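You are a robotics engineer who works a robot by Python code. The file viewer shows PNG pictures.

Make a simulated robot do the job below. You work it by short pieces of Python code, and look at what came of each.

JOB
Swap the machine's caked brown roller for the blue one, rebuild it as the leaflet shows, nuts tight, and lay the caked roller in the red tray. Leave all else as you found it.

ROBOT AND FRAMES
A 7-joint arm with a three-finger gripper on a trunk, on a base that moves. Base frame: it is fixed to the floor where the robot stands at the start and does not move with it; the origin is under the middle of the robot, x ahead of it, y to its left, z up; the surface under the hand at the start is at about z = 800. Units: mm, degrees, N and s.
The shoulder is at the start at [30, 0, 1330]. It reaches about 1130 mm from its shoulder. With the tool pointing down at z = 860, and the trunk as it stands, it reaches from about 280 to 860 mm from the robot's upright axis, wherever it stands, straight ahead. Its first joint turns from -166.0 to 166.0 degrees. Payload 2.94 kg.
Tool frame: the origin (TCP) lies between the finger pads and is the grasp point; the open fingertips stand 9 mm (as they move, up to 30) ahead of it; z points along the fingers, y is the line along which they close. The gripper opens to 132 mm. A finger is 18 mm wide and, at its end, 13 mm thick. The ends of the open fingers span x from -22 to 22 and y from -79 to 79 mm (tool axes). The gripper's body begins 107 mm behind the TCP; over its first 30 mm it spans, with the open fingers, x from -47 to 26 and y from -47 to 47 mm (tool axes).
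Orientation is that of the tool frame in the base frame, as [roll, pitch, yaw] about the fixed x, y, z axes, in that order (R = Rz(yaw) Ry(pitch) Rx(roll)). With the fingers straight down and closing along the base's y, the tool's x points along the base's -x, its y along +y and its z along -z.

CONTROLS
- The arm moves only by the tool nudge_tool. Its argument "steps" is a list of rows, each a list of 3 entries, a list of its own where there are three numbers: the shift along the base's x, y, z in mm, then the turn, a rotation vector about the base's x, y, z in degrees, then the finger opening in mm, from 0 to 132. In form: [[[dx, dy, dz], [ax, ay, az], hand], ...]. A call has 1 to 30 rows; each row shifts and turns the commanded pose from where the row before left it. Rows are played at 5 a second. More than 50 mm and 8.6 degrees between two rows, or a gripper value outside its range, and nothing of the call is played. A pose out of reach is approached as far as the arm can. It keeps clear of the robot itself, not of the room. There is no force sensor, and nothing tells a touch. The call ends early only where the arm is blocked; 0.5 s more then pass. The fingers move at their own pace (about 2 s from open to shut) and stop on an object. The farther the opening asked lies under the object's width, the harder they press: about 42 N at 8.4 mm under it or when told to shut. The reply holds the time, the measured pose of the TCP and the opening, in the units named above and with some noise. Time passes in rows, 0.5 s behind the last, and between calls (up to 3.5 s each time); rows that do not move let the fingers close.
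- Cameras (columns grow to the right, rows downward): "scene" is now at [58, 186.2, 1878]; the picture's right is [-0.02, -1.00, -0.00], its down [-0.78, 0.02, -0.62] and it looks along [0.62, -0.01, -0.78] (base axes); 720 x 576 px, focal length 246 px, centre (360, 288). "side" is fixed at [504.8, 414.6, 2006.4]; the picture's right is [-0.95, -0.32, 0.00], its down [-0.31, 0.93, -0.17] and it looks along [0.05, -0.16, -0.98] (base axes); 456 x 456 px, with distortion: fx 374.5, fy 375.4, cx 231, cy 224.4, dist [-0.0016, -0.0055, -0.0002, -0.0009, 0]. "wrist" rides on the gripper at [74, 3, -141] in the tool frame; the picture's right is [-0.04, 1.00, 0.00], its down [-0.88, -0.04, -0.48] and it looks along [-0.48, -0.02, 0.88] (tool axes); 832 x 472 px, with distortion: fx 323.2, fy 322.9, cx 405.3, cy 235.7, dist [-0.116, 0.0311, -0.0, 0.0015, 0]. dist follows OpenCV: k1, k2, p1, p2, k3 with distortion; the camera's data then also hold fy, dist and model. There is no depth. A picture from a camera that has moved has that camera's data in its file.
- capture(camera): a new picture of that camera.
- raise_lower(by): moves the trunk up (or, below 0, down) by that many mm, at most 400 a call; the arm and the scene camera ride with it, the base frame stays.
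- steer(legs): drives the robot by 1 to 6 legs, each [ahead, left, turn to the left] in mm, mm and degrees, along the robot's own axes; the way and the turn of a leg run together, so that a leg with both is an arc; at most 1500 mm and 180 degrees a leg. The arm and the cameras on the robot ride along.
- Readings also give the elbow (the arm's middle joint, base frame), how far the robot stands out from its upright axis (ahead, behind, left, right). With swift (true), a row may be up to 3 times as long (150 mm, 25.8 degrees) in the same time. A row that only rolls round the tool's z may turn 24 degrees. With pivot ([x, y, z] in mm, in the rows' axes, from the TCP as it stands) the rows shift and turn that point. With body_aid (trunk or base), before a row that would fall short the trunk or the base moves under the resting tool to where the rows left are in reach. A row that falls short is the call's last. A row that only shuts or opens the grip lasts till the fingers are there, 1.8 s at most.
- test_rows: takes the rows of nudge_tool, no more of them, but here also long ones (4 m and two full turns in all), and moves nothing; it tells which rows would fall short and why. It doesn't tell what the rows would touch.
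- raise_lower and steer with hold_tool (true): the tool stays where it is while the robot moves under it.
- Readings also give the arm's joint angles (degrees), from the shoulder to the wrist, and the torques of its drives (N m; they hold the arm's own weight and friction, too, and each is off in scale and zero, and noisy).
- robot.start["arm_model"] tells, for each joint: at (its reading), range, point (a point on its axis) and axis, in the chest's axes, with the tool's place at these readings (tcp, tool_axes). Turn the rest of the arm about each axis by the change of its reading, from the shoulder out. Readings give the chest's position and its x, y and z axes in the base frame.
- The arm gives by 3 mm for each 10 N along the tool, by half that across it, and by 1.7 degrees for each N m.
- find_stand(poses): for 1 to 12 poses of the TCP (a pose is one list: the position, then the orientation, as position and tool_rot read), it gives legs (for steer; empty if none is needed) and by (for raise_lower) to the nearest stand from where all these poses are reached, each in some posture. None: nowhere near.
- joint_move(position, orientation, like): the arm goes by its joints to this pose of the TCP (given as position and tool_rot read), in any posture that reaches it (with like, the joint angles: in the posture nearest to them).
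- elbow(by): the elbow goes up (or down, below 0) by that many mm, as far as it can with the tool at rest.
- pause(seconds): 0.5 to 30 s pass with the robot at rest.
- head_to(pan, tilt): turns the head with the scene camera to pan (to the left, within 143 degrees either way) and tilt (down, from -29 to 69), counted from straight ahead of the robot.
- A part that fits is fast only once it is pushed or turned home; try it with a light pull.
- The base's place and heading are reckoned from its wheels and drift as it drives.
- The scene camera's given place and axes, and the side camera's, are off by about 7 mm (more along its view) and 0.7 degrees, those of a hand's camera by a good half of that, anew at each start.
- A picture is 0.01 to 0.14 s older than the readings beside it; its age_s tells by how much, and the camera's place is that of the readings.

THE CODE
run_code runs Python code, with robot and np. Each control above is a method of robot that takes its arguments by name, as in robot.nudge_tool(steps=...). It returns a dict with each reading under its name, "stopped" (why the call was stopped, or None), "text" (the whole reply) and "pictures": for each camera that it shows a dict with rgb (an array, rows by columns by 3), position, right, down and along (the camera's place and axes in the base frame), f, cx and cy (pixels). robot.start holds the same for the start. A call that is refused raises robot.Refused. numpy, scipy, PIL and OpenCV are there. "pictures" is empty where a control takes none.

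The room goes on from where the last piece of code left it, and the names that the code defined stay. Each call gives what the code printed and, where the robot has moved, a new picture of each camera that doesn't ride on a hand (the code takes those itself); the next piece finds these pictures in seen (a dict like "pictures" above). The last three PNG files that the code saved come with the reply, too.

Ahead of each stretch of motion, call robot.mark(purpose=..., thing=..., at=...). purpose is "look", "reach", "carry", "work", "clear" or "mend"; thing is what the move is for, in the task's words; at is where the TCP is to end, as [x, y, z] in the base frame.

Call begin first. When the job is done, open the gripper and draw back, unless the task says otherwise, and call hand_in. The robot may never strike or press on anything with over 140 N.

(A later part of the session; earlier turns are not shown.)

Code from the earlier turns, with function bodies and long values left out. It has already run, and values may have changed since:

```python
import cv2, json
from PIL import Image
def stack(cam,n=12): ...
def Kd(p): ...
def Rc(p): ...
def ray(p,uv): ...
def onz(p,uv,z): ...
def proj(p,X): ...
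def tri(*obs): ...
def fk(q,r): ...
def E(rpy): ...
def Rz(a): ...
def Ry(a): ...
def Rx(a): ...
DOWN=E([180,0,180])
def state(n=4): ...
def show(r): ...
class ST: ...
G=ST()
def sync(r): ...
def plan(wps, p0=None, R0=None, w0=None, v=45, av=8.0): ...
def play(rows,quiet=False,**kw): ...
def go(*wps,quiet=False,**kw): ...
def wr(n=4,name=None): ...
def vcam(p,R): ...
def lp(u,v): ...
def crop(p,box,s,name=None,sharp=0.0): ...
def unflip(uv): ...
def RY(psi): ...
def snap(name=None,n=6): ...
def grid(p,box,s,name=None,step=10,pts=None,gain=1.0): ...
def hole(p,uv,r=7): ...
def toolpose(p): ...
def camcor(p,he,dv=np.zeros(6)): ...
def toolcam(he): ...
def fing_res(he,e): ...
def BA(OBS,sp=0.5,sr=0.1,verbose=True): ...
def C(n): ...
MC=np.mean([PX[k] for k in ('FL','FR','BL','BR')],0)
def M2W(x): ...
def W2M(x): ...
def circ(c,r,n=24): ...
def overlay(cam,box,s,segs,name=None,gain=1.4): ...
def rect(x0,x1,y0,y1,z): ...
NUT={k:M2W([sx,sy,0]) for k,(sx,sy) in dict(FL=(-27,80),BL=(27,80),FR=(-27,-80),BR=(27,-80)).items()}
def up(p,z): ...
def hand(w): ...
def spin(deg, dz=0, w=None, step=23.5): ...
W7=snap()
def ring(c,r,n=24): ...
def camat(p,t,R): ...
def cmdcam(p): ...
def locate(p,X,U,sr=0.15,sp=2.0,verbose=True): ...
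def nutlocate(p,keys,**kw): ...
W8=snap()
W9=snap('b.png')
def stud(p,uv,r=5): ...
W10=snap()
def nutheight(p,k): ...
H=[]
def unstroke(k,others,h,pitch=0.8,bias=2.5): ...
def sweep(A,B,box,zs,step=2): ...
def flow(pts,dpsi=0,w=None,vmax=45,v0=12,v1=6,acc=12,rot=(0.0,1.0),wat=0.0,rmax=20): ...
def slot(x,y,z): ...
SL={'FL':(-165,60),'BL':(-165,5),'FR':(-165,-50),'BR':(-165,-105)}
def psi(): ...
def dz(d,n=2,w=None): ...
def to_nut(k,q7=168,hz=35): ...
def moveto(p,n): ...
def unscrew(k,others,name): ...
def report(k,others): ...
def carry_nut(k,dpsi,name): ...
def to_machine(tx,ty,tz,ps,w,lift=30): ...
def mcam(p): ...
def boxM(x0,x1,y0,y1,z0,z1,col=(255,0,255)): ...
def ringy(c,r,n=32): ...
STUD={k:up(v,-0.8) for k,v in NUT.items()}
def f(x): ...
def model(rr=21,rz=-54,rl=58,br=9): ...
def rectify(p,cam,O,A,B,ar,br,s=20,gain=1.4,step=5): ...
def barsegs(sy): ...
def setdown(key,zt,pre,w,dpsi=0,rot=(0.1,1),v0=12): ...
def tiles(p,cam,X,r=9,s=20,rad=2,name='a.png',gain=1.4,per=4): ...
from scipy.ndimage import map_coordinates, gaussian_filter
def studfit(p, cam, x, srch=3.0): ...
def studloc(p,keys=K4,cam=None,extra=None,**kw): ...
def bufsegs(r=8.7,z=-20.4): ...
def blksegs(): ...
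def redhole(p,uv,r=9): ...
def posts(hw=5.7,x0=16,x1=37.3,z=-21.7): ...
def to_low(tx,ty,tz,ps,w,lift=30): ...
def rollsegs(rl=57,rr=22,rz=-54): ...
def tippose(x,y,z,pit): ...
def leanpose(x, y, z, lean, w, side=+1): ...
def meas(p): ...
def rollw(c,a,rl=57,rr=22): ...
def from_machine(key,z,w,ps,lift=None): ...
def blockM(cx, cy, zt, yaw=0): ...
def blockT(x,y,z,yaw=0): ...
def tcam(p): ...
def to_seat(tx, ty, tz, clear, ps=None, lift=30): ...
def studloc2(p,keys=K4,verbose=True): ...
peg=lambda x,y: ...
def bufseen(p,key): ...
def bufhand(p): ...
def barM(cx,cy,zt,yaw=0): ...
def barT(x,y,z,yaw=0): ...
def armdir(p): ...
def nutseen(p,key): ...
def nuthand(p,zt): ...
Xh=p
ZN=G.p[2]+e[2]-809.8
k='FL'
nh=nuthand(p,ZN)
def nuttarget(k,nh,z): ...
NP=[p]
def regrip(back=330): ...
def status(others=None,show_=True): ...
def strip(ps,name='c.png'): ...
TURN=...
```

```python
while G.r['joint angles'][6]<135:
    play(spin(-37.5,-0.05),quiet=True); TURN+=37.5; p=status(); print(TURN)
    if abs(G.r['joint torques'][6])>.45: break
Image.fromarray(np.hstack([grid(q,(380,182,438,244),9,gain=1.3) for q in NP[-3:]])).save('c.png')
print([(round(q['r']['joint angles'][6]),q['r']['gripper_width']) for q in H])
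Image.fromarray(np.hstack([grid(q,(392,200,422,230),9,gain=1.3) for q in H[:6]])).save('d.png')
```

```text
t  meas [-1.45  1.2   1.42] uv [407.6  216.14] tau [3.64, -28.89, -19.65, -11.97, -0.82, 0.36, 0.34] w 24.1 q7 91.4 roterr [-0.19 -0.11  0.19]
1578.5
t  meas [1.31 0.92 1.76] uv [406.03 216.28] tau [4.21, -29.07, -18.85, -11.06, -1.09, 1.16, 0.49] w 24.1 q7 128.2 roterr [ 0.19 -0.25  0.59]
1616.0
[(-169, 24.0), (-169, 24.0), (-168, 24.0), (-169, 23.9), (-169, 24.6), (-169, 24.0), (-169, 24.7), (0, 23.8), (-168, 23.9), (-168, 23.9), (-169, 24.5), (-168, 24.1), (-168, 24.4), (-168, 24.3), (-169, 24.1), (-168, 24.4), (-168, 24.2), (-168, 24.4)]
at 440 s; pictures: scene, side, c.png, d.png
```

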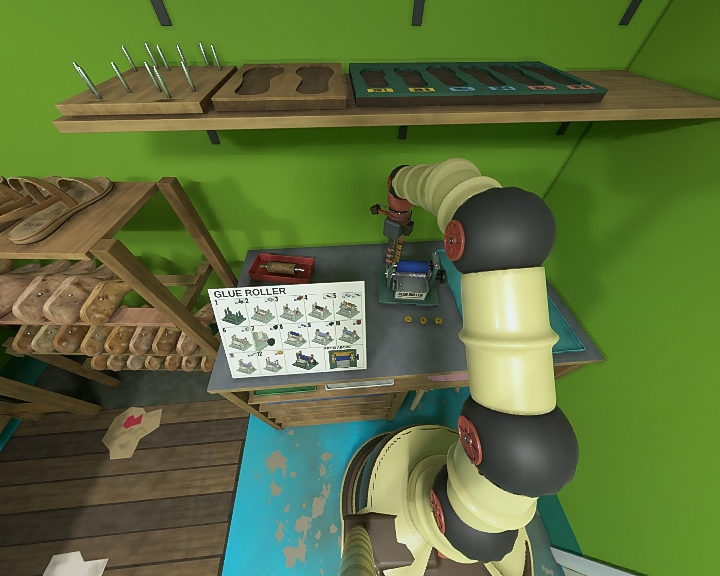

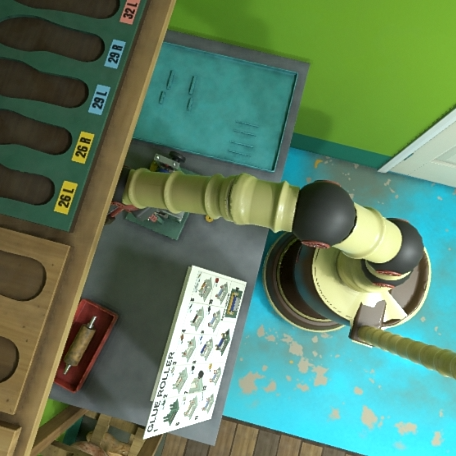

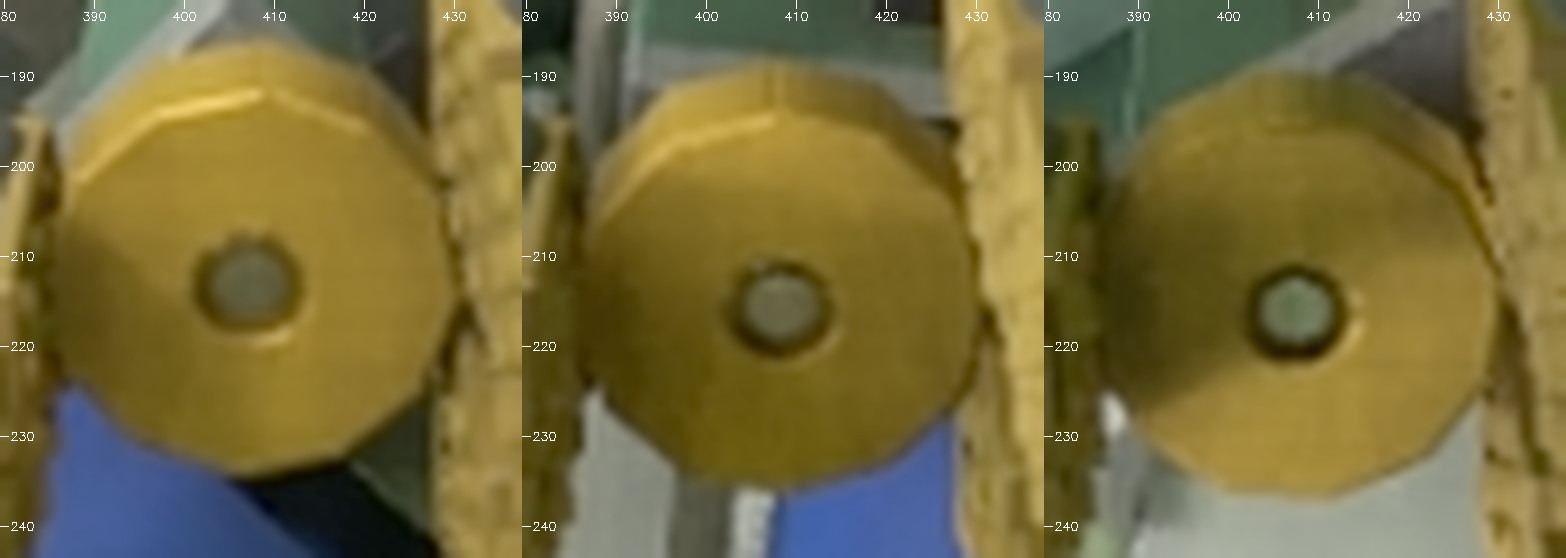

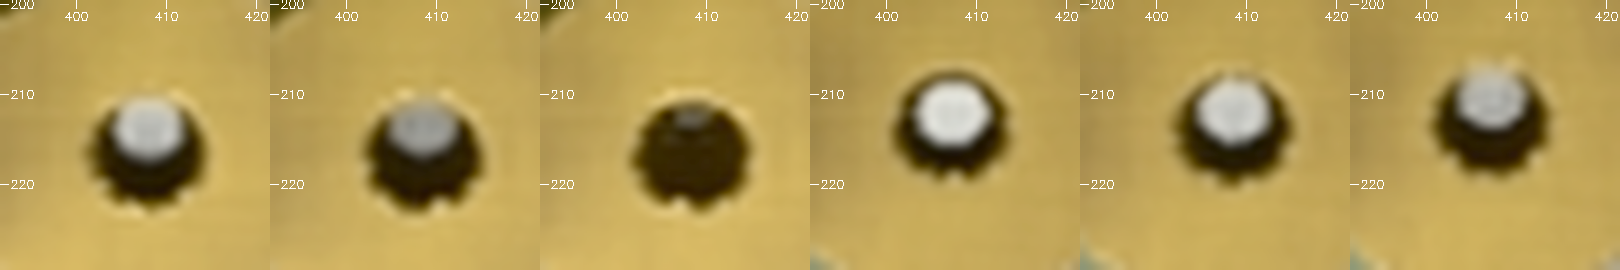

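```python
def phase(p,u=None):
    # phase of the 12-gon's corners in the world (deg, mod 30) from the outline of the top face
    u=hole(p,(407.5,214.9),10) if u is None else u
    cam=cmdcam(p); zt=p['cmd'][0][2]-20.5; c=onz(cam,u,zt); im=p['rgb'].astype(float)
    ch=cv2.GaussianBlur(im,(0,0),.5); ps_=(p['cmd'][1]*DOWN.inv()).as_euler('xyz',degrees=True)[2]
    A=np.radians(ps_+np.r_[np.arange(-55,56,1.5),np.arange(135,226,1.5)]); best=[]
    for ph in np.arange(0,30,1.):
        sc=[]
        for R_ in (12.7,12.85,13,13.15,13.3):
            a=(np.degrees(A)-ph)%30-15; r=R_*np.cos(np.radians(15))/np.cos(np.radians(a))
            f=lambda rr: proj(cam,c+np.c_[rr*np.cos(A),rr*np.sin(A),0*A])
            U1,U2=f(r-.35),f(r+.35)
            g=lambda U: np.stack([map_coordinates(ch[...,j],[U[:,1],U[:,0]],order=1) for j in range(3)],1)
            sc.append(np.linalg.norm(g(U1)-g(U2),axis=1).mean())
        best.append(max(sc))
    best=np.array(best); z=(best*np.exp(2j*np.pi*np.arange(30)/30)).sum()
    return round((np.degrees(np.angle(z))/12)%30,1),round(abs(z)/best.sum(),3)
play(spin(-15,0),quiet=True); TURN+=15; p=status()
for q in NP[-10:]: print(q['r']['joint angles'][6],q['r']['joint torques'][6],phase(q))
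Image.fromarray(np.hstack([grid(q,(380,182,438,244),9,gain=1.3) for q in NP[-3:]])).save('c.png')
```

```text
t  meas [2.12 1.16 1.99] uv [404.99 215.62] tau [5.08, -30.49, -19.03, -11.59, -1.15, 1.13, 0.53] w 24.1 q7 143.4 roterr [-0.01 -0.14  0.39]
166.0 0.02 (np.float64(12.5), np.float64(0.022))
-117.0 0.08 (np.float64(25.2), np.float64(0.024))
-70.2 0.01 (np.float64(7.1), np.float64(0.015))
-23.4 0.21 (np.float64(15.8), np.float64(0.016))
24.0 0.29 (np.float64(3.5), np.float64(0.025))
38.7 0.36 (np.float64(19.5), np.float64(0.02))
54.2 0.07 (np.float64(6.0), np.float64(0.03))
91.4 0.34 (np.float64(5.5), np.float64(0.026))
128.2 0.49 (np.float64(7.0), np.float64(0.008))
143.4 0.53 (np.float64(10.3), np.float64(0.007))
at 441 s; pictures: scene, side, c.png
```

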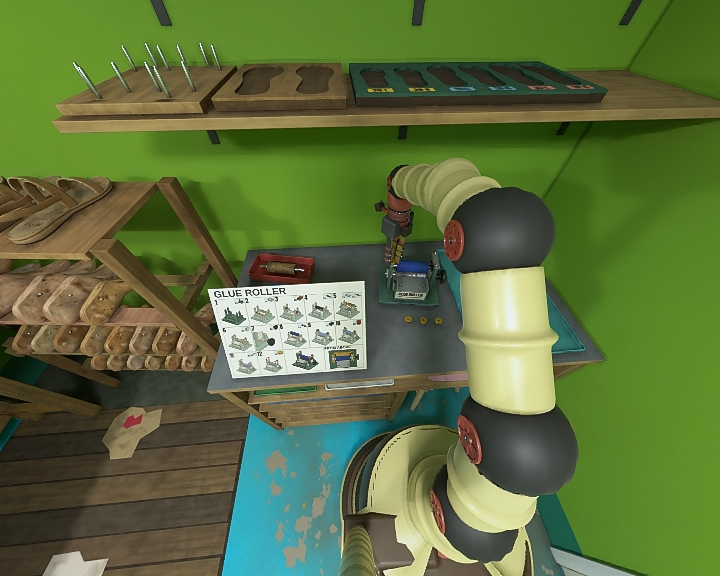

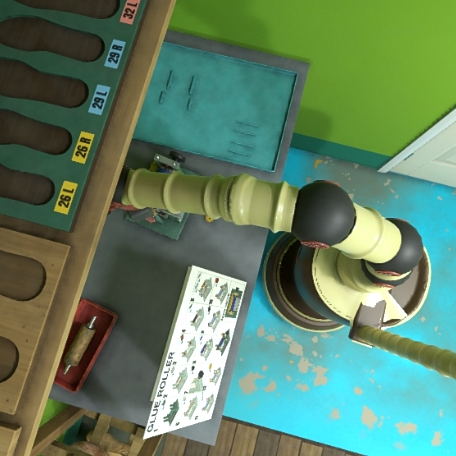

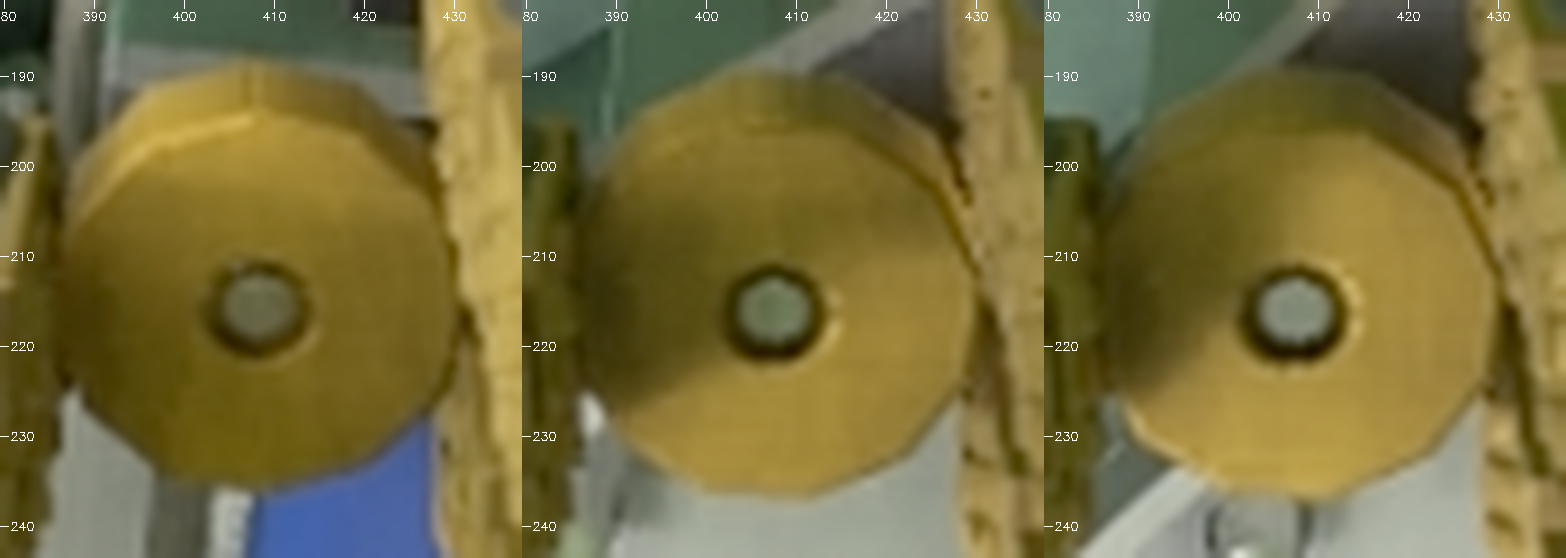

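```python
L=[]
for n_,v in list(globals().items()):
    if isinstance(v,dict) and 'rgb' in v and v['rgb'].shape[1]==832:
        r=v.get('r',{}); L.append((r.get('time',-1) if r else -1,n_,np.round(W2M(v['position']),0),r.get('gripper_width') if r else None,r['joint angles'][6] if r else None))
    elif isinstance(v,(list,dict)) and len(v) and not n_.startswith('_'):
        e0=list(v.values())[0] if isinstance(v,dict) else v[0]
        if isinstance(e0,dict) and 'rgb' in e0: print('collection',n_,len(v))
print(G.r.keys())
for l in L: print(l)
for i,q in enumerate(H): print(i,np.round(W2M(q['cmd'][0]),1),q['r']['text'][:60].replace('\n',' '))
```

```text
collection seen 2
collection S0 3
collection H 18
collection PUT 16
collection NP 17
dict_keys(['stopped', 'text', 'time_s', 'position', 'tool_rot', 'gripper_width', 'joint angles', 'joint torques', 'elbow', "joints allow a turn about the tool's z of", 'trunk travel left (down, up)', 'robot x, y, heading', 'stands out', 'chest position', 'chest axes', 'head pan, tilt', 'pictures'])
(-1, 'p', array([ 29., 128., 164.]), 24.1, 143.4)
(-1, 'w', array([ 37., 111., 196.]), None, None)
(-1, 'W1', array([-283., -275.,  295.]), None, None)
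(-1, 'W2', array([-479.,  312.,  164.]), None, None)
(-1, 'W3', array([-231.,   -6.,  241.]), 132.2, 2.6)
(-1, 'W4', array([-232.,   -5.,  242.]), 132.2, 2.8)
(-1, 'W5', array([-106.,  107.,  214.]), 132.2, 82.6)
(-1, 'W6', array([ 37., 111., 196.]), 39.6, 165.2)
(-1, 'W7', array([ 43., 110., 160.]), 39.6, 165.0)
(-1, 'cam', array([-76., -77., 177.]), 18.3, -3.9)
(-1, 'W8', array([ 38., 118., 160.]), 24.5, 156.7)
(-1, 'W9', array([ 48.,  71., 160.]), 23.8, -165.4)
(-1, 'W10', array([ 48.,  76., 162.]), 24.3, -168.5)
(-1, 'WF', array([ 48.,  75., 166.]), 24.0, -168.5)
(-1, 'Wa', array([-240.,   49.,    9.]), 24.0, 0.9)
(-1, 'ca', array([-240.,   47.,    9.]), 24.0, 0.9)
(-1, 'Wb', array([-240.,   49.,    5.]), 33.9, 1.0)
(-1, 'Wc', array([ 97., 105., 177.]), 33.9, 167.7)
(-1, 'Wd', array([-100.,  -74.,  176.]), 33.8, -0.2)
(-1, 'We', array([-49., -72., 178.]), 34.1, 0.2)
(-1, 'Wf', array([-74., -77., 176.]), 34.0, -3.3)
(-1, 'c5', array([-108.,  108.,  213.]), 132.2, 82.6)
(-1, 'c6', array([ 38., 113., 195.]), 39.6, 165.2)
(-1, 'c2_', array([-480.,  311.,  163.]), None, None)
(-1, 'Wg', array([-73., -77., 150.]), 18.0, -3.4)
(-1, 'Wh', array([-104.,  -80.,  183.]), 18.0, -3.9)
(-1, 'Wi', array([-73.,  84., 175.]), 30.0, 10.3)
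(-1, 'Wj', array([-74.,  82., 152.]), 17.9, 10.6)
(-1, 'Wk', array([-73.,  83., 172.]), 28.0, 10.6)
(-1, 'Wl', array([-74.,  84., 144.]), 16.3, 10.7)
(-1, 'Wm', array([-75., -76., 175.]), 28.6, -3.0)
(-1, 'Wn', array([-74., -75., 142.]), 16.4, -2.9)
(-1, 'Wo', array([-75.,  84., 147.]), 24.4, 10.8)
(-1, 'Wp', array([-73.,  86., 131.]), 24.2, 11.0)
(-1, 'Wq', array([-74.,  84., 130.]), 21.4, 10.5)
(-1, 'Wr', array([-74.,  83., 147.]), 21.4, 10.5)
(-1, 'Ws', array([-74., -78., 147.]), 23.9, -3.3)
(-1, 'Wt', array([-74., -79., 135.]), 23.2, -3.5)
(-1, 'Wu', array([-102.,  -78.,  122.]), 23.7, -4.1)
(-1, 'Wv', array([-102.,  -76.,  122.]), 23.2, -3.8)
(-1, 'Ww', array([-75., -79., 136.]), 23.2, -3.5)
(-1, 'Wx', array([-73., -78., 136.]), 23.2, -3.0)
(-1, 'Wy', array([-73., -77., 138.]), 32.9, -3.0)
(-1, 'Wz', array([ -75., -115.,  131.]), 25.4, -14.5)
(-1, 'Wz2', array([ -74., -114.,  128.]), 25.4, -14.5)
(-1, 'Wz3', array([-74., -80., 128.]), 25.4, -3.4)
(-1, 'Wgr', array([-73., -77., 127.]), 21.4, -3.1)
(-1, 'Wr2', array([-75., -76., 148.]), 21.4, -3.2)
(-1, 'Wra', array([ -4., -75., 153.]), 61.5, -86.6)
(-1, 'ci', array([-74.,  82., 175.]), 30.0, 10.3)
(-1, 'Wrb', array([ -2., -73., 105.]), 43.3, -86.3)
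(-1, 'Wrc', array([ -2., -73., 197.]), 43.3, -86.3)
(-1, 'Wrd', array([-61., 317., 196.]), 43.3, -86.2)
(-1, 'Wre', array([ 28., 446.,  42.]), 43.3, -74.0)
(-1, 'Wrf', array([ 28., 446.,  13.]), 54.3, -74.2)
(-1, 'Wrg', array([-120.,  348.,  182.]), 54.3, -42.6)
(-1, 'Wrh', array([-62., -33., 184.]), 54.3, -42.6)
(-1, 'Wba', array([-240., -269.,   58.]), 62.2, -32.8)
(-1, 'Wbb', array([-240., -264.,   16.]), 43.4, -32.0)
(-1, 'Wbc', array([ -2., -77., 129.]), 43.4, -86.9)
(-1, 'Wbd', array([ -1., -77., 105.]), 43.4, -86.3)
(-1, 'Wbe', array([ -0., -77., 103.]), 55.7, -86.8)
(-1, 'Xa', array([-309.,  -53.,   31.]), 31.8, -2.9)
(-1, 'Xb', array([-306.,  -50.,   13.]), 21.1, -2.3)
(-1, 'Xc', array([-69., -81., 169.]), 21.1, -3.8)
(-1, 'Xd', array([-308.,    4.,   29.]), 31.8, 5.1)
(-1, 'Xe', array([-308.,    4.,   14.]), 21.2, 5.3)
(-1, 'Xf', array([-73.,  81., 131.]), 24.4, 9.9)
(-1, 'Xg', array([-71.,  82., 175.]), 24.4, 9.9)
(-1, 'Xh', array([-193.,  -12.,    5.]), 24.4, -60.0)
(-1, 'Xi', array([-73.,  79., 152.]), 29.9, 9.6)
(-1, 'q', array([ 29., 128., 164.]), 24.1, 143.4)
0 [-27.   80.   24.7] time_s: 47.2 position: [790.1, 290.7, 988.0] tool_rot: [-179
1 [-27.   80.   25.2] time_s: 55.3 position: [789.8, 291.1, 987.5] tool_rot: [-179
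2 [-27.   80.   27.4] time_s: 63.4 position: [788.9, 290.6, 991.8] tool_rot: [-179
3 [27.  80.  20.8] time_s: 80.2 position: [842.5, 285.3, 988.8] tool_rot: [-179
4 [27.  80.  21.5] time_s: 88.3 position: [842.6, 286.8, 989.3] tool_rot: [-179
5 [27.  80.  22.3] time_s: 96.2 position: [843.2, 285.3, 991.0] tool_rot: [-179
6 [27. 80. 23.] time_s: 104.3 position: [843.5, 286.7, 991.4] tool_rot: [-17
7 [27.  80.  26.2] time_s: 111.2 position: [843.2, 285.1, 997.6] tool_rot: [-17
8 [-27.  -80.   20.4] time_s: 122.3 position: [776.3, 131.9, 985.8] tool_rot: [-17
9 [-27.  -80.   21.1] time_s: 130.4 position: [774.9, 130.8, 988.1] tool_rot: [-17
10 [-27.  -80.   21.9] time_s: 138.5 position: [775.2, 131.8, 989.6] tool_rot: [-17
11 [-27.  -80.   22.6] time_s: 146.5 position: [775.6, 129.9, 991.8] tool_rot: [-17
12 [-27.  -80.   26.2] time_s: 154.6 position: [775.4, 131.9, 995.7] tool_rot: [-18
13 [ 27.  -80.   20.4] time_s: 165.6 position: [829.8, 127.1, 985.9] tool_rot: [179
14 [ 27.  -80.   21.1] time_s: 173.7 position: [829.9, 125.1, 986.0] tool_rot: [-18
15 [ 27.  -80.   21.9] time_s: 181.8 position: [830.6, 127.5, 990.3] tool_rot: [-18
16 [ 27.  -80.   22.6] time_s: 189.9 position: [831.0, 125.7, 990.3] tool_rot: [179
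17 [ 27.  -80.   26.2] time_s: 198.6 position: [831.5, 127.0, 995.5] tool_rot: [-17
at 441 s; pictures: none, as the robot has not moved
```

```python
def holecrop(q,lab,s=14,r=11):
    u=hole(q,(407.5,214.9),10)
    M=np.array([[s,0,(r-u[0])*s],[0,s,(r-u[1])*s]]); c=cv2.warpAffine(q['rgb'],M,(2*r*s,2*r*s),flags=cv2.INTER_CUBIC)
    cv2.line(c,(0,r*s),(40,r*s),(255,255,255),1); cv2.line(c,(2*r*s-40,r*s),(2*r*s,r*s),(255,255,255),1); cv2.putText(c,lab,(4,18),0,.6,(255,255,255),2); return c
r1=[holecrop(q,l) for q,l in [(W7,'W7 found'),(W8,'W8'),(W9,'W9'),(W10,'W10'),(H[0],'H0'),(H[1],'H1')]]
r2=[holecrop(q,l) for q,l in [(H[3],'BL 336'),(H[4],'672'),(H[5],'1008'),(H[6],'1344'),(H[8],'FR 336'),(H[13],'BR 336')]]
r3=[holecrop(q,l) for q,l in [(NP[0],'0'),(NP[1],'334'),(NP[2],'664'),(NP[3],'994'),(NP[7],'1323'),(NP[-1],'1631')]]
Image.fromarray(np.vstack([np.hstack(r1),np.hstack(r2),np.hstack(r3)])).save('c.png')
for q in (W7,W8,W9,W10): print(q['r']['time_s'],q['r']['joint torques'],q['r']['joint angles'][6])
```

```text
25.7 [0.57, -30.02, -21.24, -13.38, -0.09, -0.1, 0.04] 165.0
27.5 [0.02, -30.49, -21.36, -14.02, -0.1, 0.12, -0.05] 156.7
30.6 [0.43, -30.97, -21.12, -13.78, -0.13, -0.13, 0.06] -165.4
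39.2 [2.22, -33.83, -24.2, -15.34, -0.55, 0.45, 0.09] -168.5
at 441 s; pictures: c.png
```

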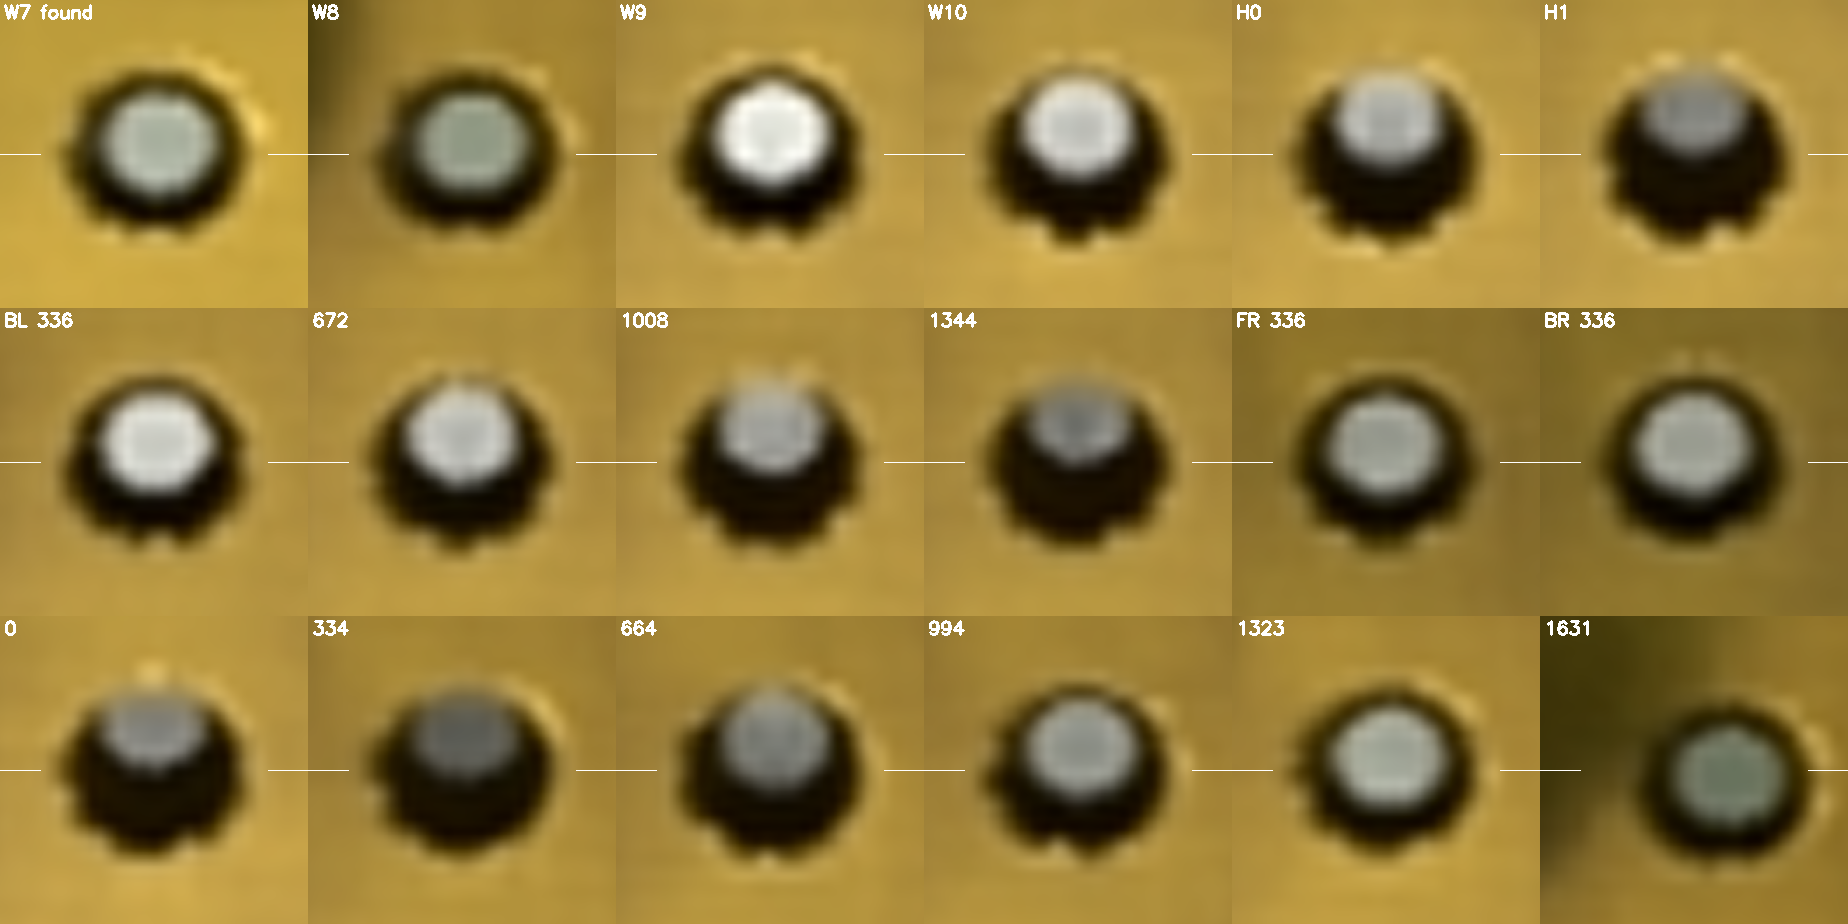

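```python
play(spin(-22,0),quiet=True); TURN+=22; p=status()
Image.fromarray(np.hstack([grid(q,(380,182,438,244),9,gain=1.3) for q in NP[-3:]])).save('c.png')
m=studloc2(p,['BL','FR','BR']); Image.fromarray(np.hstack([holecrop(W7,'found'),holecrop(p,'now')])).save('d.png')
```

```text
t  meas [1.03 2.08 0.72] uv [407.08 217.04] tau [2.55, -30.57, -19.7, -11.51, -0.65, 1.24, 0.58] w 24.1 q7 165.0 roterr [ 0.01 -0.32  0.89]
TCP in M [-27.89  80.27  21.19] dx [-0.87  0.21  1.62 -0.02  0.07 -0.1 ] res 0.39 tau [2.55, -30.57, -19.7, -11.51, -0.65, 1.24, 0.58]
at 442 s; pictures: scene, side, c.png, d.png
```

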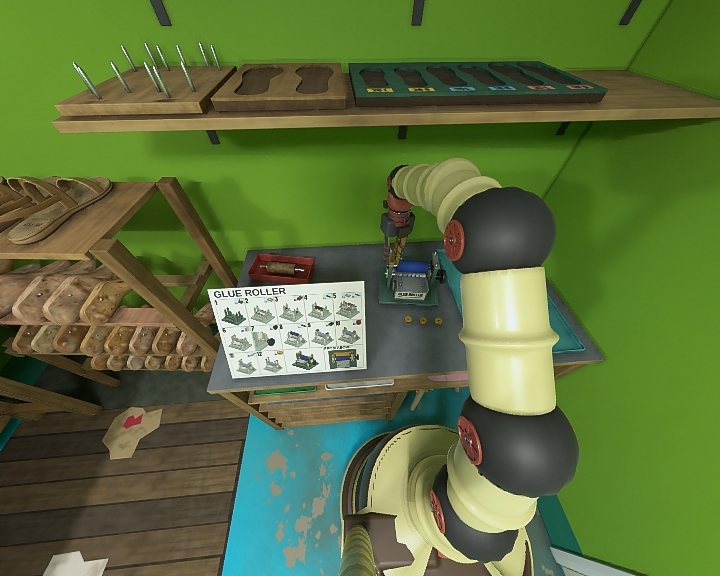

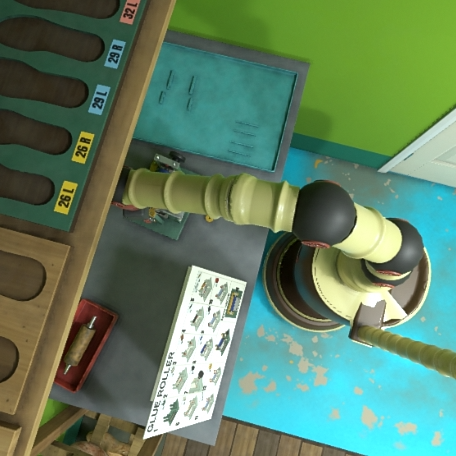

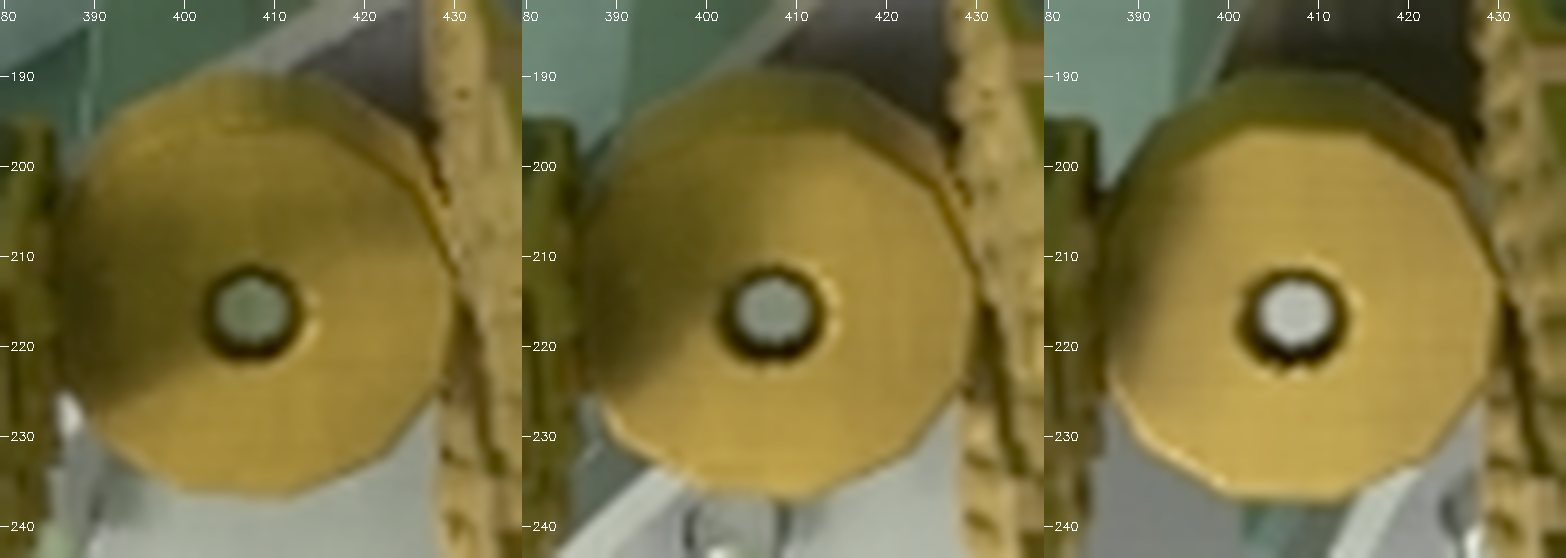

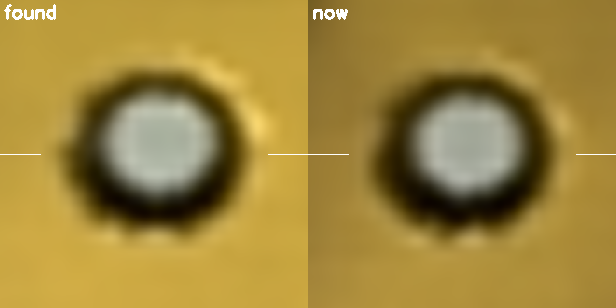

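```python
def depthpx(q):
    u=hole(q,(407.5,214.9),10); im=q['rgb'].astype(float)
    g=np.arange(-9,9.01,.25); X,Y=np.meshgrid(g,g); S=np.stack([map_coordinates(im[...,j],[u[1]+Y,u[0]+X],order=3) for j in range(3)],-1)
    lum=S.mean(-1); rr=np.hypot(X,Y); ring=np.median(S[(rr>7.5)&(rr<8.5)][:,0]); 
    from scipy.ndimage import binary_fill_holes,label
    dark=(S[...,0]<ring*.55)&(rr<8); hm=binary_fill_holes(dark|(rr<3)|((S[...,0]-S[...,2])<25)&(rr<6.5))
    hc=np.array([X[hm].mean(),Y[hm].mean()])
    b=S[...,2]; pk=np.percentile(b[rr<3],80); sm=(b>pk*.55)&hm; lab,n=label(sm); sm=lab==lab[np.unravel_index(np.argmax(b*(rr<3)),b.shape)]
    sc=np.array([X[sm].mean(),Y[sm].mean()]); return (sc-hc).round(2),round(np.sqrt(hm.sum()/np.pi)/4,2),round(np.sqrt(sm.sum()/np.pi)/4,2)
for q,l in [(W7,'found'),(W8,'W8'),(W9,'-330'),(W10,'-666'),(H[3],'BL-336'),(H[4],'BL-672'),(H[8],'FR-336'),(H[13],'BR-336')]: print(l,depthpx(q))
for q,l in zip(NP,[0,334,664,994,1182,1229,1276,1323,1370,1417,1464,1511,1526,1541,1578,1616,1631,1653]): print(l,q['r']['joint angles'][6],depthpx(q))
```

```text
found (array([ 0.26, -0.73]), np.float64(5.86), np.float64(3.59))
W8 (array([ 0.29, -0.85]), np.float64(5.85), np.float64(3.53))
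-330 (array([ 0.15, -1.72]), np.float64(5.69), np.float64(3.4))
-666 (array([ 0.02, -2.2 ]), np.float64(5.63), np.float64(3.23))
BL-336 (array([ 0.15, -1.7 ]), np.float64(5.64), np.float64(3.39))
BL-672 (array([ 0.03, -2.17]), np.float64(5.62), np.float64(3.22))
FR-336 (array([-0.01, -1.16]), np.float64(5.88), np.float64(3.54))
BR-336 (array([-0.07, -1.26]), np.float64(5.91), np.float64(3.59))
0 -166.8 (array([-0.08, -2.93]), np.float64(5.67), np.float64(2.57))
334 166.9 (array([ 0.18, -2.57]), np.float64(5.68), np.float64(2.89))
664 167.4 (array([ 0.34, -2.33]), np.float64(5.76), np.float64(3.16))
994 167.3 (array([ 0.24, -1.81]), np.float64(5.66), np.float64(3.31))
1182 25.0 (array([-0.4 ,  0.39]), np.float64(4.91), np.float64(3.61))
1229 72.2 (array([ 0.51, -0.81]), np.float64(5.26), np.float64(3.5))
1276 119.3 (array([-0.36, -1.24]), np.float64(4.53), np.float64(2.93))
1323 166.0 (array([ 0.18, -0.94]), np.float64(5.84), np.float64(3.53))
1370 -117.0 (array([-0.28, -0.93]), np.float64(5.76), np.float64(3.53))
1417 -70.2 (array([-0.54, -0.3 ]), np.float64(3.92), np.float64(2.95))
1464 -23.4 (array([-1.08, -0.96]), np.float64(3.72), np.float64(2.74))
1511 24.0 (array([-0.01,  0.18]), np.float64(4.93), np.float64(3.56))
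1526 38.7 (array([0.24, 0.33]), np.float64(4.98), np.float64(3.61))
1541 54.2 (array([ 0.67, -0.14]), np.float64(4.38), np.float64(3.1))
1578 91.4 (array([ 0.52, -0.94]), np.float64(4.14), np.float64(2.87))
1616 128.2 (array([ 0.44, -0.33]), np.float64(5.03), np.float64(3.1))
1631 143.4 (array([ 0.63, -0.63]), np.float64(5.21), np.float64(3.33))
1653 165.0 (array([ 0.37, -0.64]), np.float64(5.82), np.float64(3.48))
at 442 s; pictures: none, as the robot has not moved
```

```python
robot.mark(purpose='clear',thing='first yellow nut',at=up(NUT[k],36).tolist())
play(hand(34)); p=status(); print(depthpx(p)); print(phase(NP[-2]),phase(p),phase(W7))
m=studloc2(p,['BL','FR','BR'])
Image.fromarray(np.hstack([grid(q,(380,182,438,244),9,gain=1.3) for q in [NP[-2],p,W7]])).save('c.png')
```

```text
t 443.2 pos [789.2, 285.8, 985.7] rot [-179.9, 0.2, 19.2] w 34.0 stop None
  q [-5.1, 19.6, 21.9, 74.2, 0.1, 64.2, 165.8] tau [0.53, -29.66, -20.22, -13.52, -0.05, -0.03, -0.01] elbow [396.8, 248.3, 1398.0] base [112.7, 227.2, 0.1] chest [117.1, 228.6, 1048.8]
  err [ 0.73 -5.08 -0.28] [0.03 0.22 0.09]
t  meas [-0.62 -0.24  0.15] uv [406.72 214.4 ] tau [0.53, -29.66, -20.22, -13.52, -0.05, -0.03, -0.01] w 34.0 q7 165.8 roterr [0.03 0.22 0.09]
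(array([ 0.17, -0.67]), np.float64(5.87), np.float64(3.6))
(np.float64(27.9), np.float64(0.022)) (np.float64(28.2), np.float64(0.023)) (np.float64(23.6), np.float64(0.02))
TCP in M [-27.59  80.09  19.53] dx [-0.59  0.01 -0.04 -0.01 -0.01  0.07] res 0.28 tau [0.53, -29.66, -20.22, -13.52, -0.05, -0.03, -0.01]
at 443 s; pictures: scene, side, c.png
```

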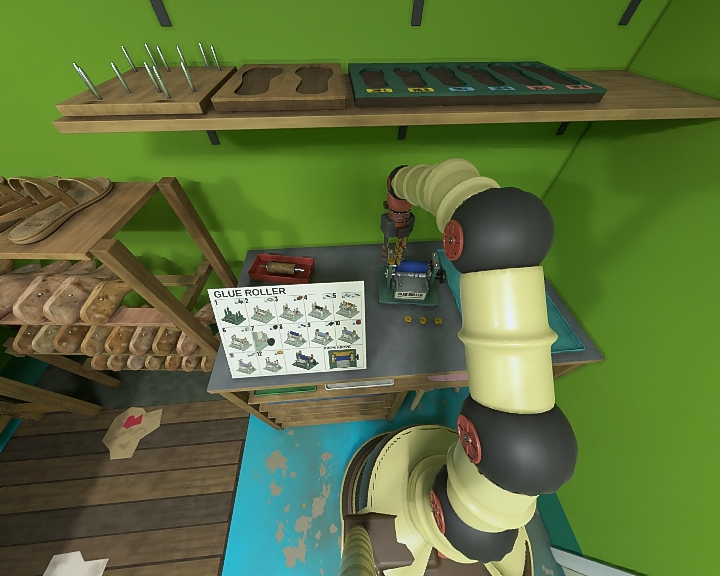

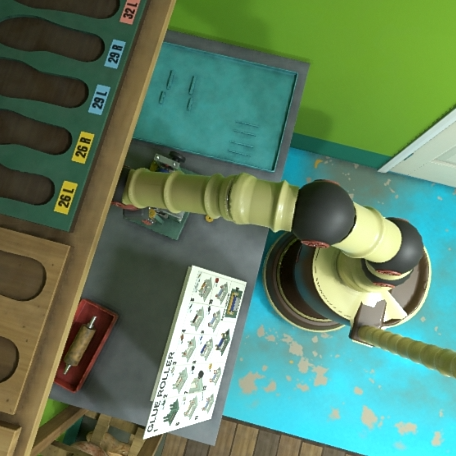

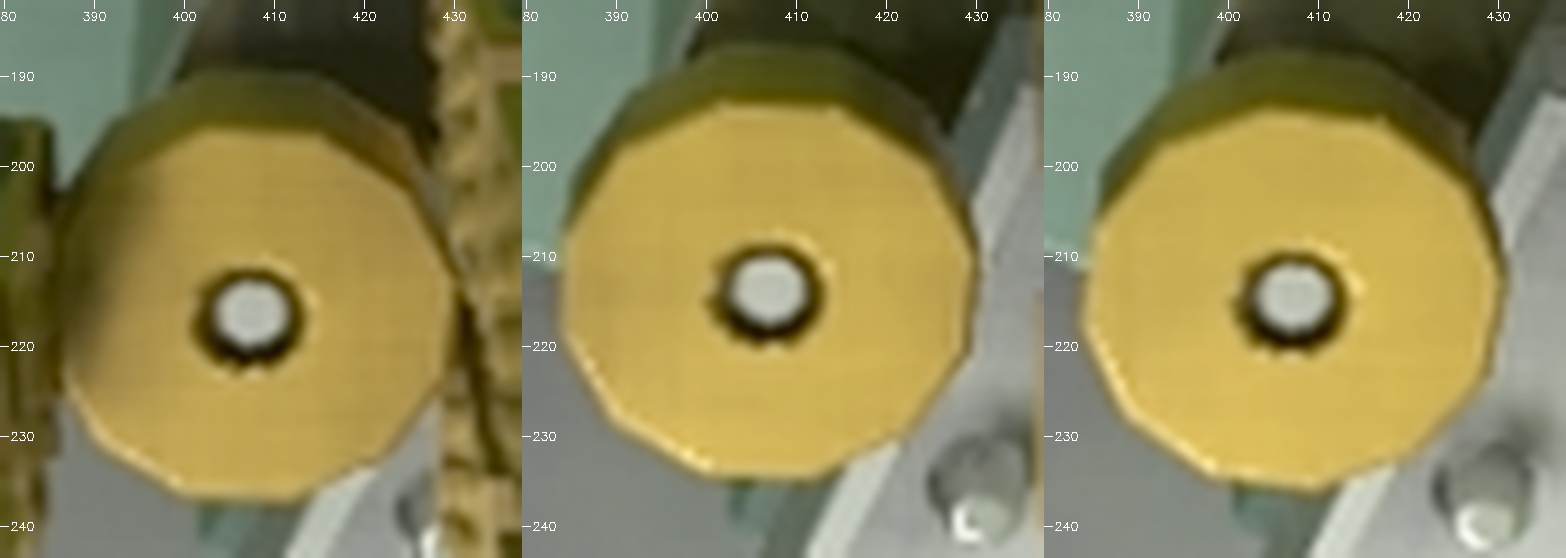

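```python
def psi_c():
    # yaw of the hand, unwrapped by the wrist's reading
    a=psi(); b=armdir(G.p)-G.r['joint angles'][6]; return a+360*round((b-a)/360)
print(psi(),psi_c())
G.p=G.p+p['dx'][:3]*.5
robot.mark(purpose='reach',thing='second yellow nut',at=slot(*SL['BL'],830).tolist())
from_machine('BL',845,34,-10)
p=snap(); X,u=nutseen(p,'BL')
grid(p,(330,130,490,290),5,'c.png',pts=[u],gain=1.2);
```

```text
-160.89475776421224 -160.89475776421224
t 448.7 pos [645.2, 221.3, 844.5] rot [-180.0, 0.3, 170.0] w 34.0 stop None
  q [0.6, 5.9, 36.4, 98.5, -0.1, 38.7, 9.4] tau [0.08, -23.45, -17.47, -10.59, 0.06, -0.05, 0.09] elbow [348.1, 224.0, 1409.3] base [112.7, 227.2, 0.1] chest [116.8, 226.5, 1048.5]
  err [ 0.71 -6.67 -0.5 ] [-0.05 -0.3  -0.  ]
meas [-0.65 -1.05 -0.9 ] uv [409.58 201.83] nut in cmd frame [-166.78    6.62 -155.5 ]
at 449 s; pictures: scene, side, c.png
```

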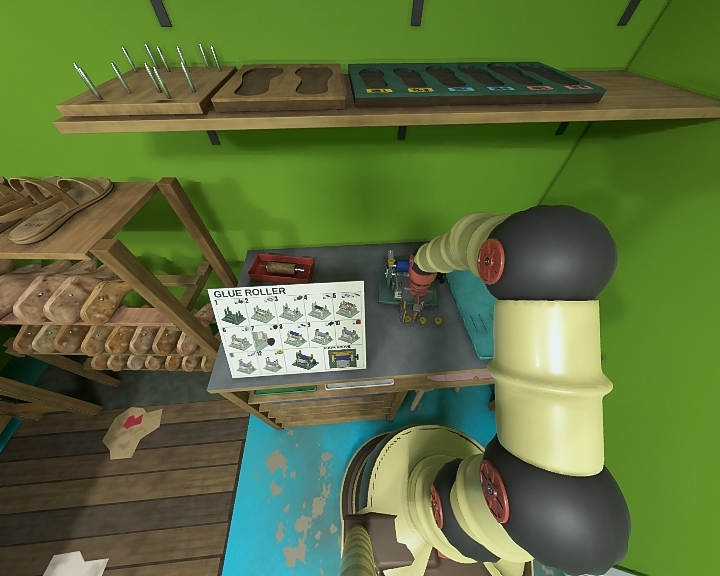

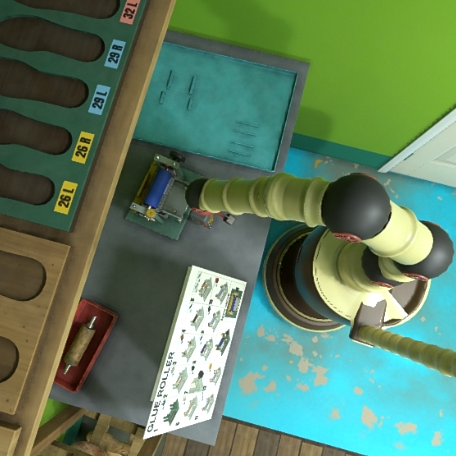

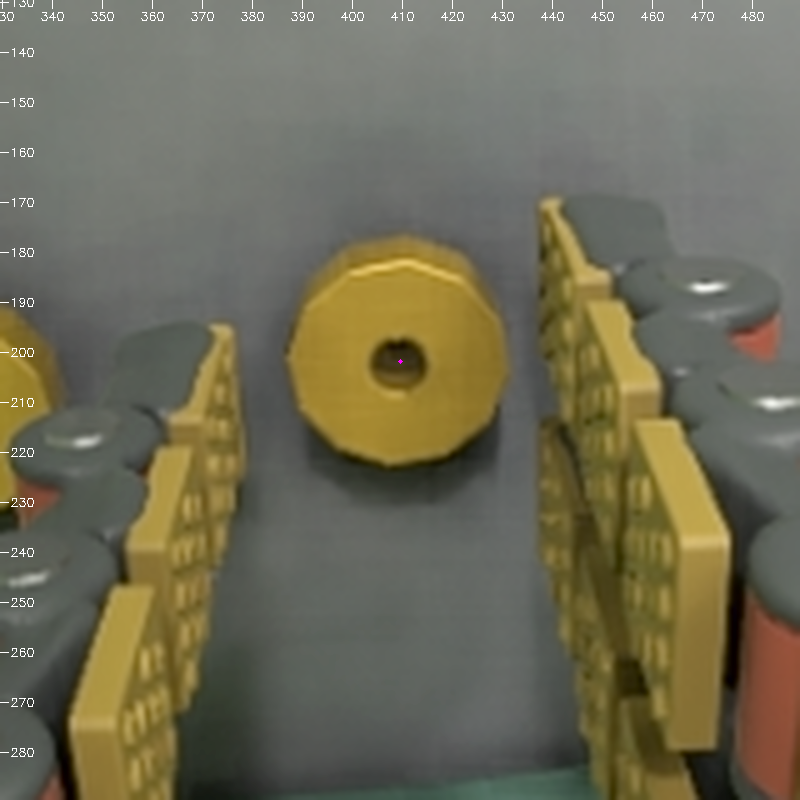

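```python
def loc(p,studs,nuts):
    t0,R0,_=p['cmd']; e=meas(p); best=None
    for cam in (camat(p,t0+e*.6,R0),mcam(p),camat(p,t0+e*[0,0,1],R0)):
        q={k_:v for k_,v in p.items() if k_!='cam'}
        for it,sr in enumerate((3,1.5)):
            X=[STUD[j] for j in studs]; U=[studfit(p,cam,STUD[j],sr)[0] for j in studs]
            for j in nuts:
                u=proj(cam,NUT[j])[0]; r=int(round(5.5*323/np.linalg.norm(cam['position']-NUT[j])))
                X.append(NUT[j]); U.append(hole(p,u,r))
            x=locate(q,X,U,verbose=False); cam=q['cam']
        rs=proj(cam,X)-U; res=np.linalg.norm(rs)
        if best is None or res<best[0]: best=(res,x,cam,rs)
        if res<.5: break
    p['dx']=best[1]; p['cam']=best[2]; m=W2M(t0+p['dx'][:3])
    print('TCP in M',m,'dx',p['dx'],'res',best[3].ravel(),'meas',e,'tau',p['r']['joint torques']); return m
def pick_nut(X,e,k,name):
    global ZN,nh,Xh
    G.p=G.p+[0,0,e[2]*.7]
    t=X.copy(); t[2]=830.0
    play(flow([t],v0=8,v1=4)+hand(14),quiet=True)
    p=snap(); Xh=p; e=meas(p); ZN=G.p[2]+e[2]-809.8; print(e,G.r['gripper_width']); nh=nuthand(p,ZN)
    n=W2M(NUT[k]); robot.mark(purpose='carry',thing=name,at=up(NUT[k],23).tolist())
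    m=W2M(G.p); zz=MC[2]+43; tx,ty=n[:2]
    mid=lambda x,z: slot(x,m[1]+(ty-m[1])*min(1,(x-m[0])/(tx-m[0])*1.3),z)
    T=NUT[k].copy(); T[2]=MC[2]+35.5
    play(flow([up(G.p,30),mid(-150,950),mid(-90,zz),slot(tx-22,ty,zz+4),up(T,4),T],dpsi=armdir(NUT[k])+167-psi(),rot=(0.05,.97),v0=8,v1=4))
k='BL'; pick_nut(X+G.R.apply([-.3,0,0]),meas(p),k,'second yellow nut')
p=snap(); m=loc(p,['FR','BR'],['FL']); nh=nuthand(p,ZN)
tiles(p,p['cam'],[NUT['FL'],STUD['FR'],STUD['BR']],name='c.png'); Image.fromarray(p['rgb']).save('d.png')
```

```text
[ 0.58  1.05 -0.17] 24.3
in-hand uv [408.93 214.39] tool [ 0.41  0.86 20.03]
t 455.7 pos [843.6, 280.6, 1003.1] rot [179.7, -0.2, -8.9] w 24.3 stop None
  q [-4.4, 27.8, 17.5, 64.1, -0.3, 70.0, -166.5] tau [0.82, -32.82, -21.34, -13.7, -0.07, 0.09, 0.03] elbow [435.6, 251.0, 1376.4] base [112.7, 227.2, 0.1] chest [116.8, 227.8, 1048.8]
  err [ 1.34 -5.49  1.19] [-0.33 -0.15 -0.24]
TCP in M [27.06 79.06 36.07] dx [-0.02 -0.94  0.57 -0.21 -0.05 -0.3 ] res [-0.01 -0.01  0.14  0.29 -0.12 -0.31] meas [ 0.4  -0.45  0.69] tau [0.82, -32.82, -21.34, -13.7, -0.07, 0.09, 0.03]
in-hand uv [408.81 215.47] tool [-0.23  0.78 20.03]
[414.54 277.83]
[645.86 252.56]
[666.24 177.62]
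at 456 s; pictures: scene, side, c.png, d.png
```

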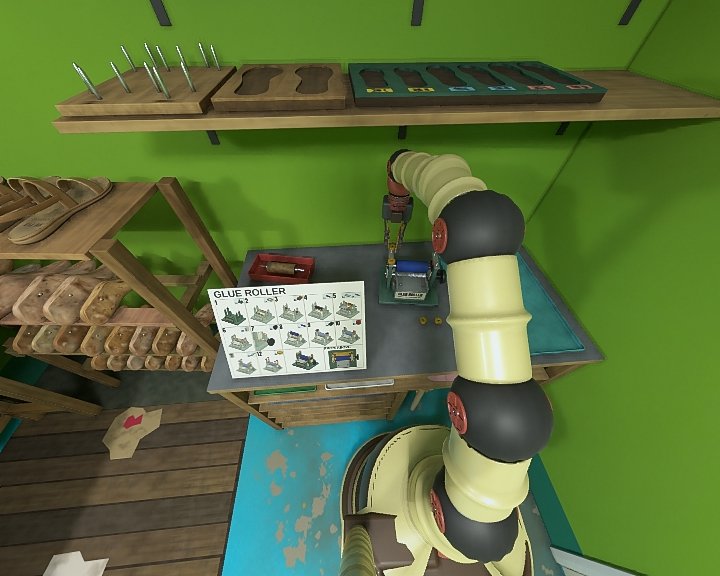

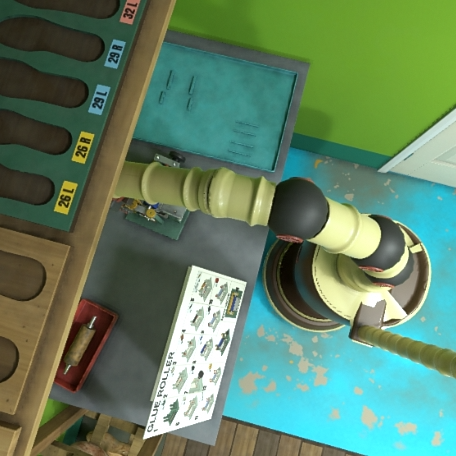

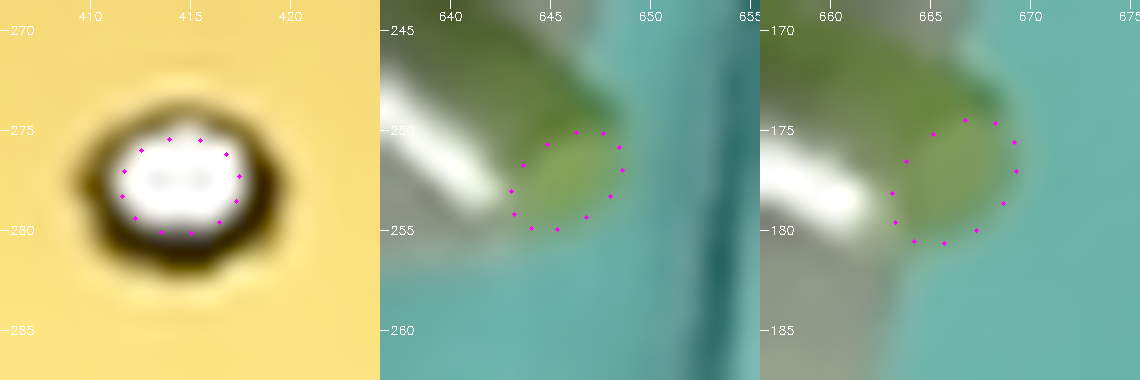

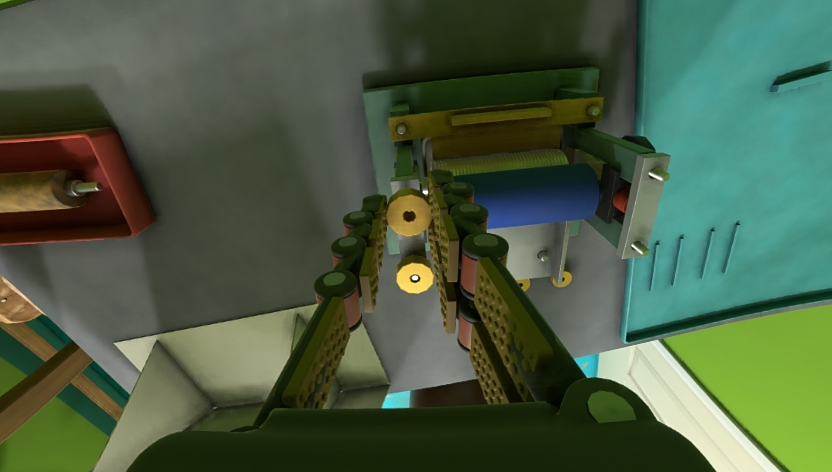

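```python
def seat_nut(k,p,studs,nuts):
    G.p=G.p+p['dx'][:3]*.85
    play(moveto(nuttarget(k,nh,ZN+13),1),quiet=True)
    p=snap(); loc(p,studs,nuts); off=p['dx'][:3]; print('off',off)
    G.p=G.p+off*.7
    play(moveto(nuttarget(k,nh,ZN+11.3),1)+dz(-4.5,2),quiet=True)
    p=snap(); m=loc(p,studs,nuts); u=nuthand(p,ZN)
    if m[2]>ZN+8.3 or np.linalg.norm(u-nh)>.8: print('not in'); return p
    G.p=G.p+[0,0,p['dx'][2]*.6]
    play(dz(MC[2]+ZN+2.0-G.p[2],2),quiet=True)
    p=snap(); m=loc(p,studs,nuts); nuthand(p,ZN); print(depthpx(p)); return p
p=seat_nut(k,p,['FR','BR'],['FL']); NP=[p]
grid(p,(370,170,450,260),8,'c.png',gain=1.3);
```

```text
TCP in M [27.77 80.57 33.  ] dx [ 0.47 -0.23 -0.03 -0.21 -0.09 -0.34] res [-0.15 -0.02  0.24  0.28 -0.11 -0.31] meas [ 0.34  0.19 -0.56] tau [-0.27, -34.64, -21.38, -13.98, -0.07, 0.05, 0.02]
off [ 0.47 -0.23 -0.03]
TCP in M [26.93 81.41 26.5 ] dx [-0.3   0.68 -0.33 -0.22 -0.1  -0.39] res [-0.21  0.02  0.27  0.27 -0.1  -0.32] meas [ 0.4   0.21 -0.89] tau [0.32, -34.62, -21.71, -13.88, 0.04, -0.08, 0.01]
in-hand uv [408.81 215.55] tool [-0.28  0.77 20.03]
TCP in M [26.9  80.8  23.59] dx [-0.37  0.08  1.56 -0.27 -0.05 -0.37] res [-0.03  0.05  0.16  0.28 -0.14 -0.35] meas [0.27 0.02 2.58] tau [-1.14, -33.2, -21.64, -13.53, 0.33, -0.08, 0.02]
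in-hand uv [408.81 215.34] tool [-0.15  0.78 20.03]
(array([-0.1 , -2.99]), np.float64(5.71), np.float64(2.67))
at 458 s; pictures: scene, side, c.png
```

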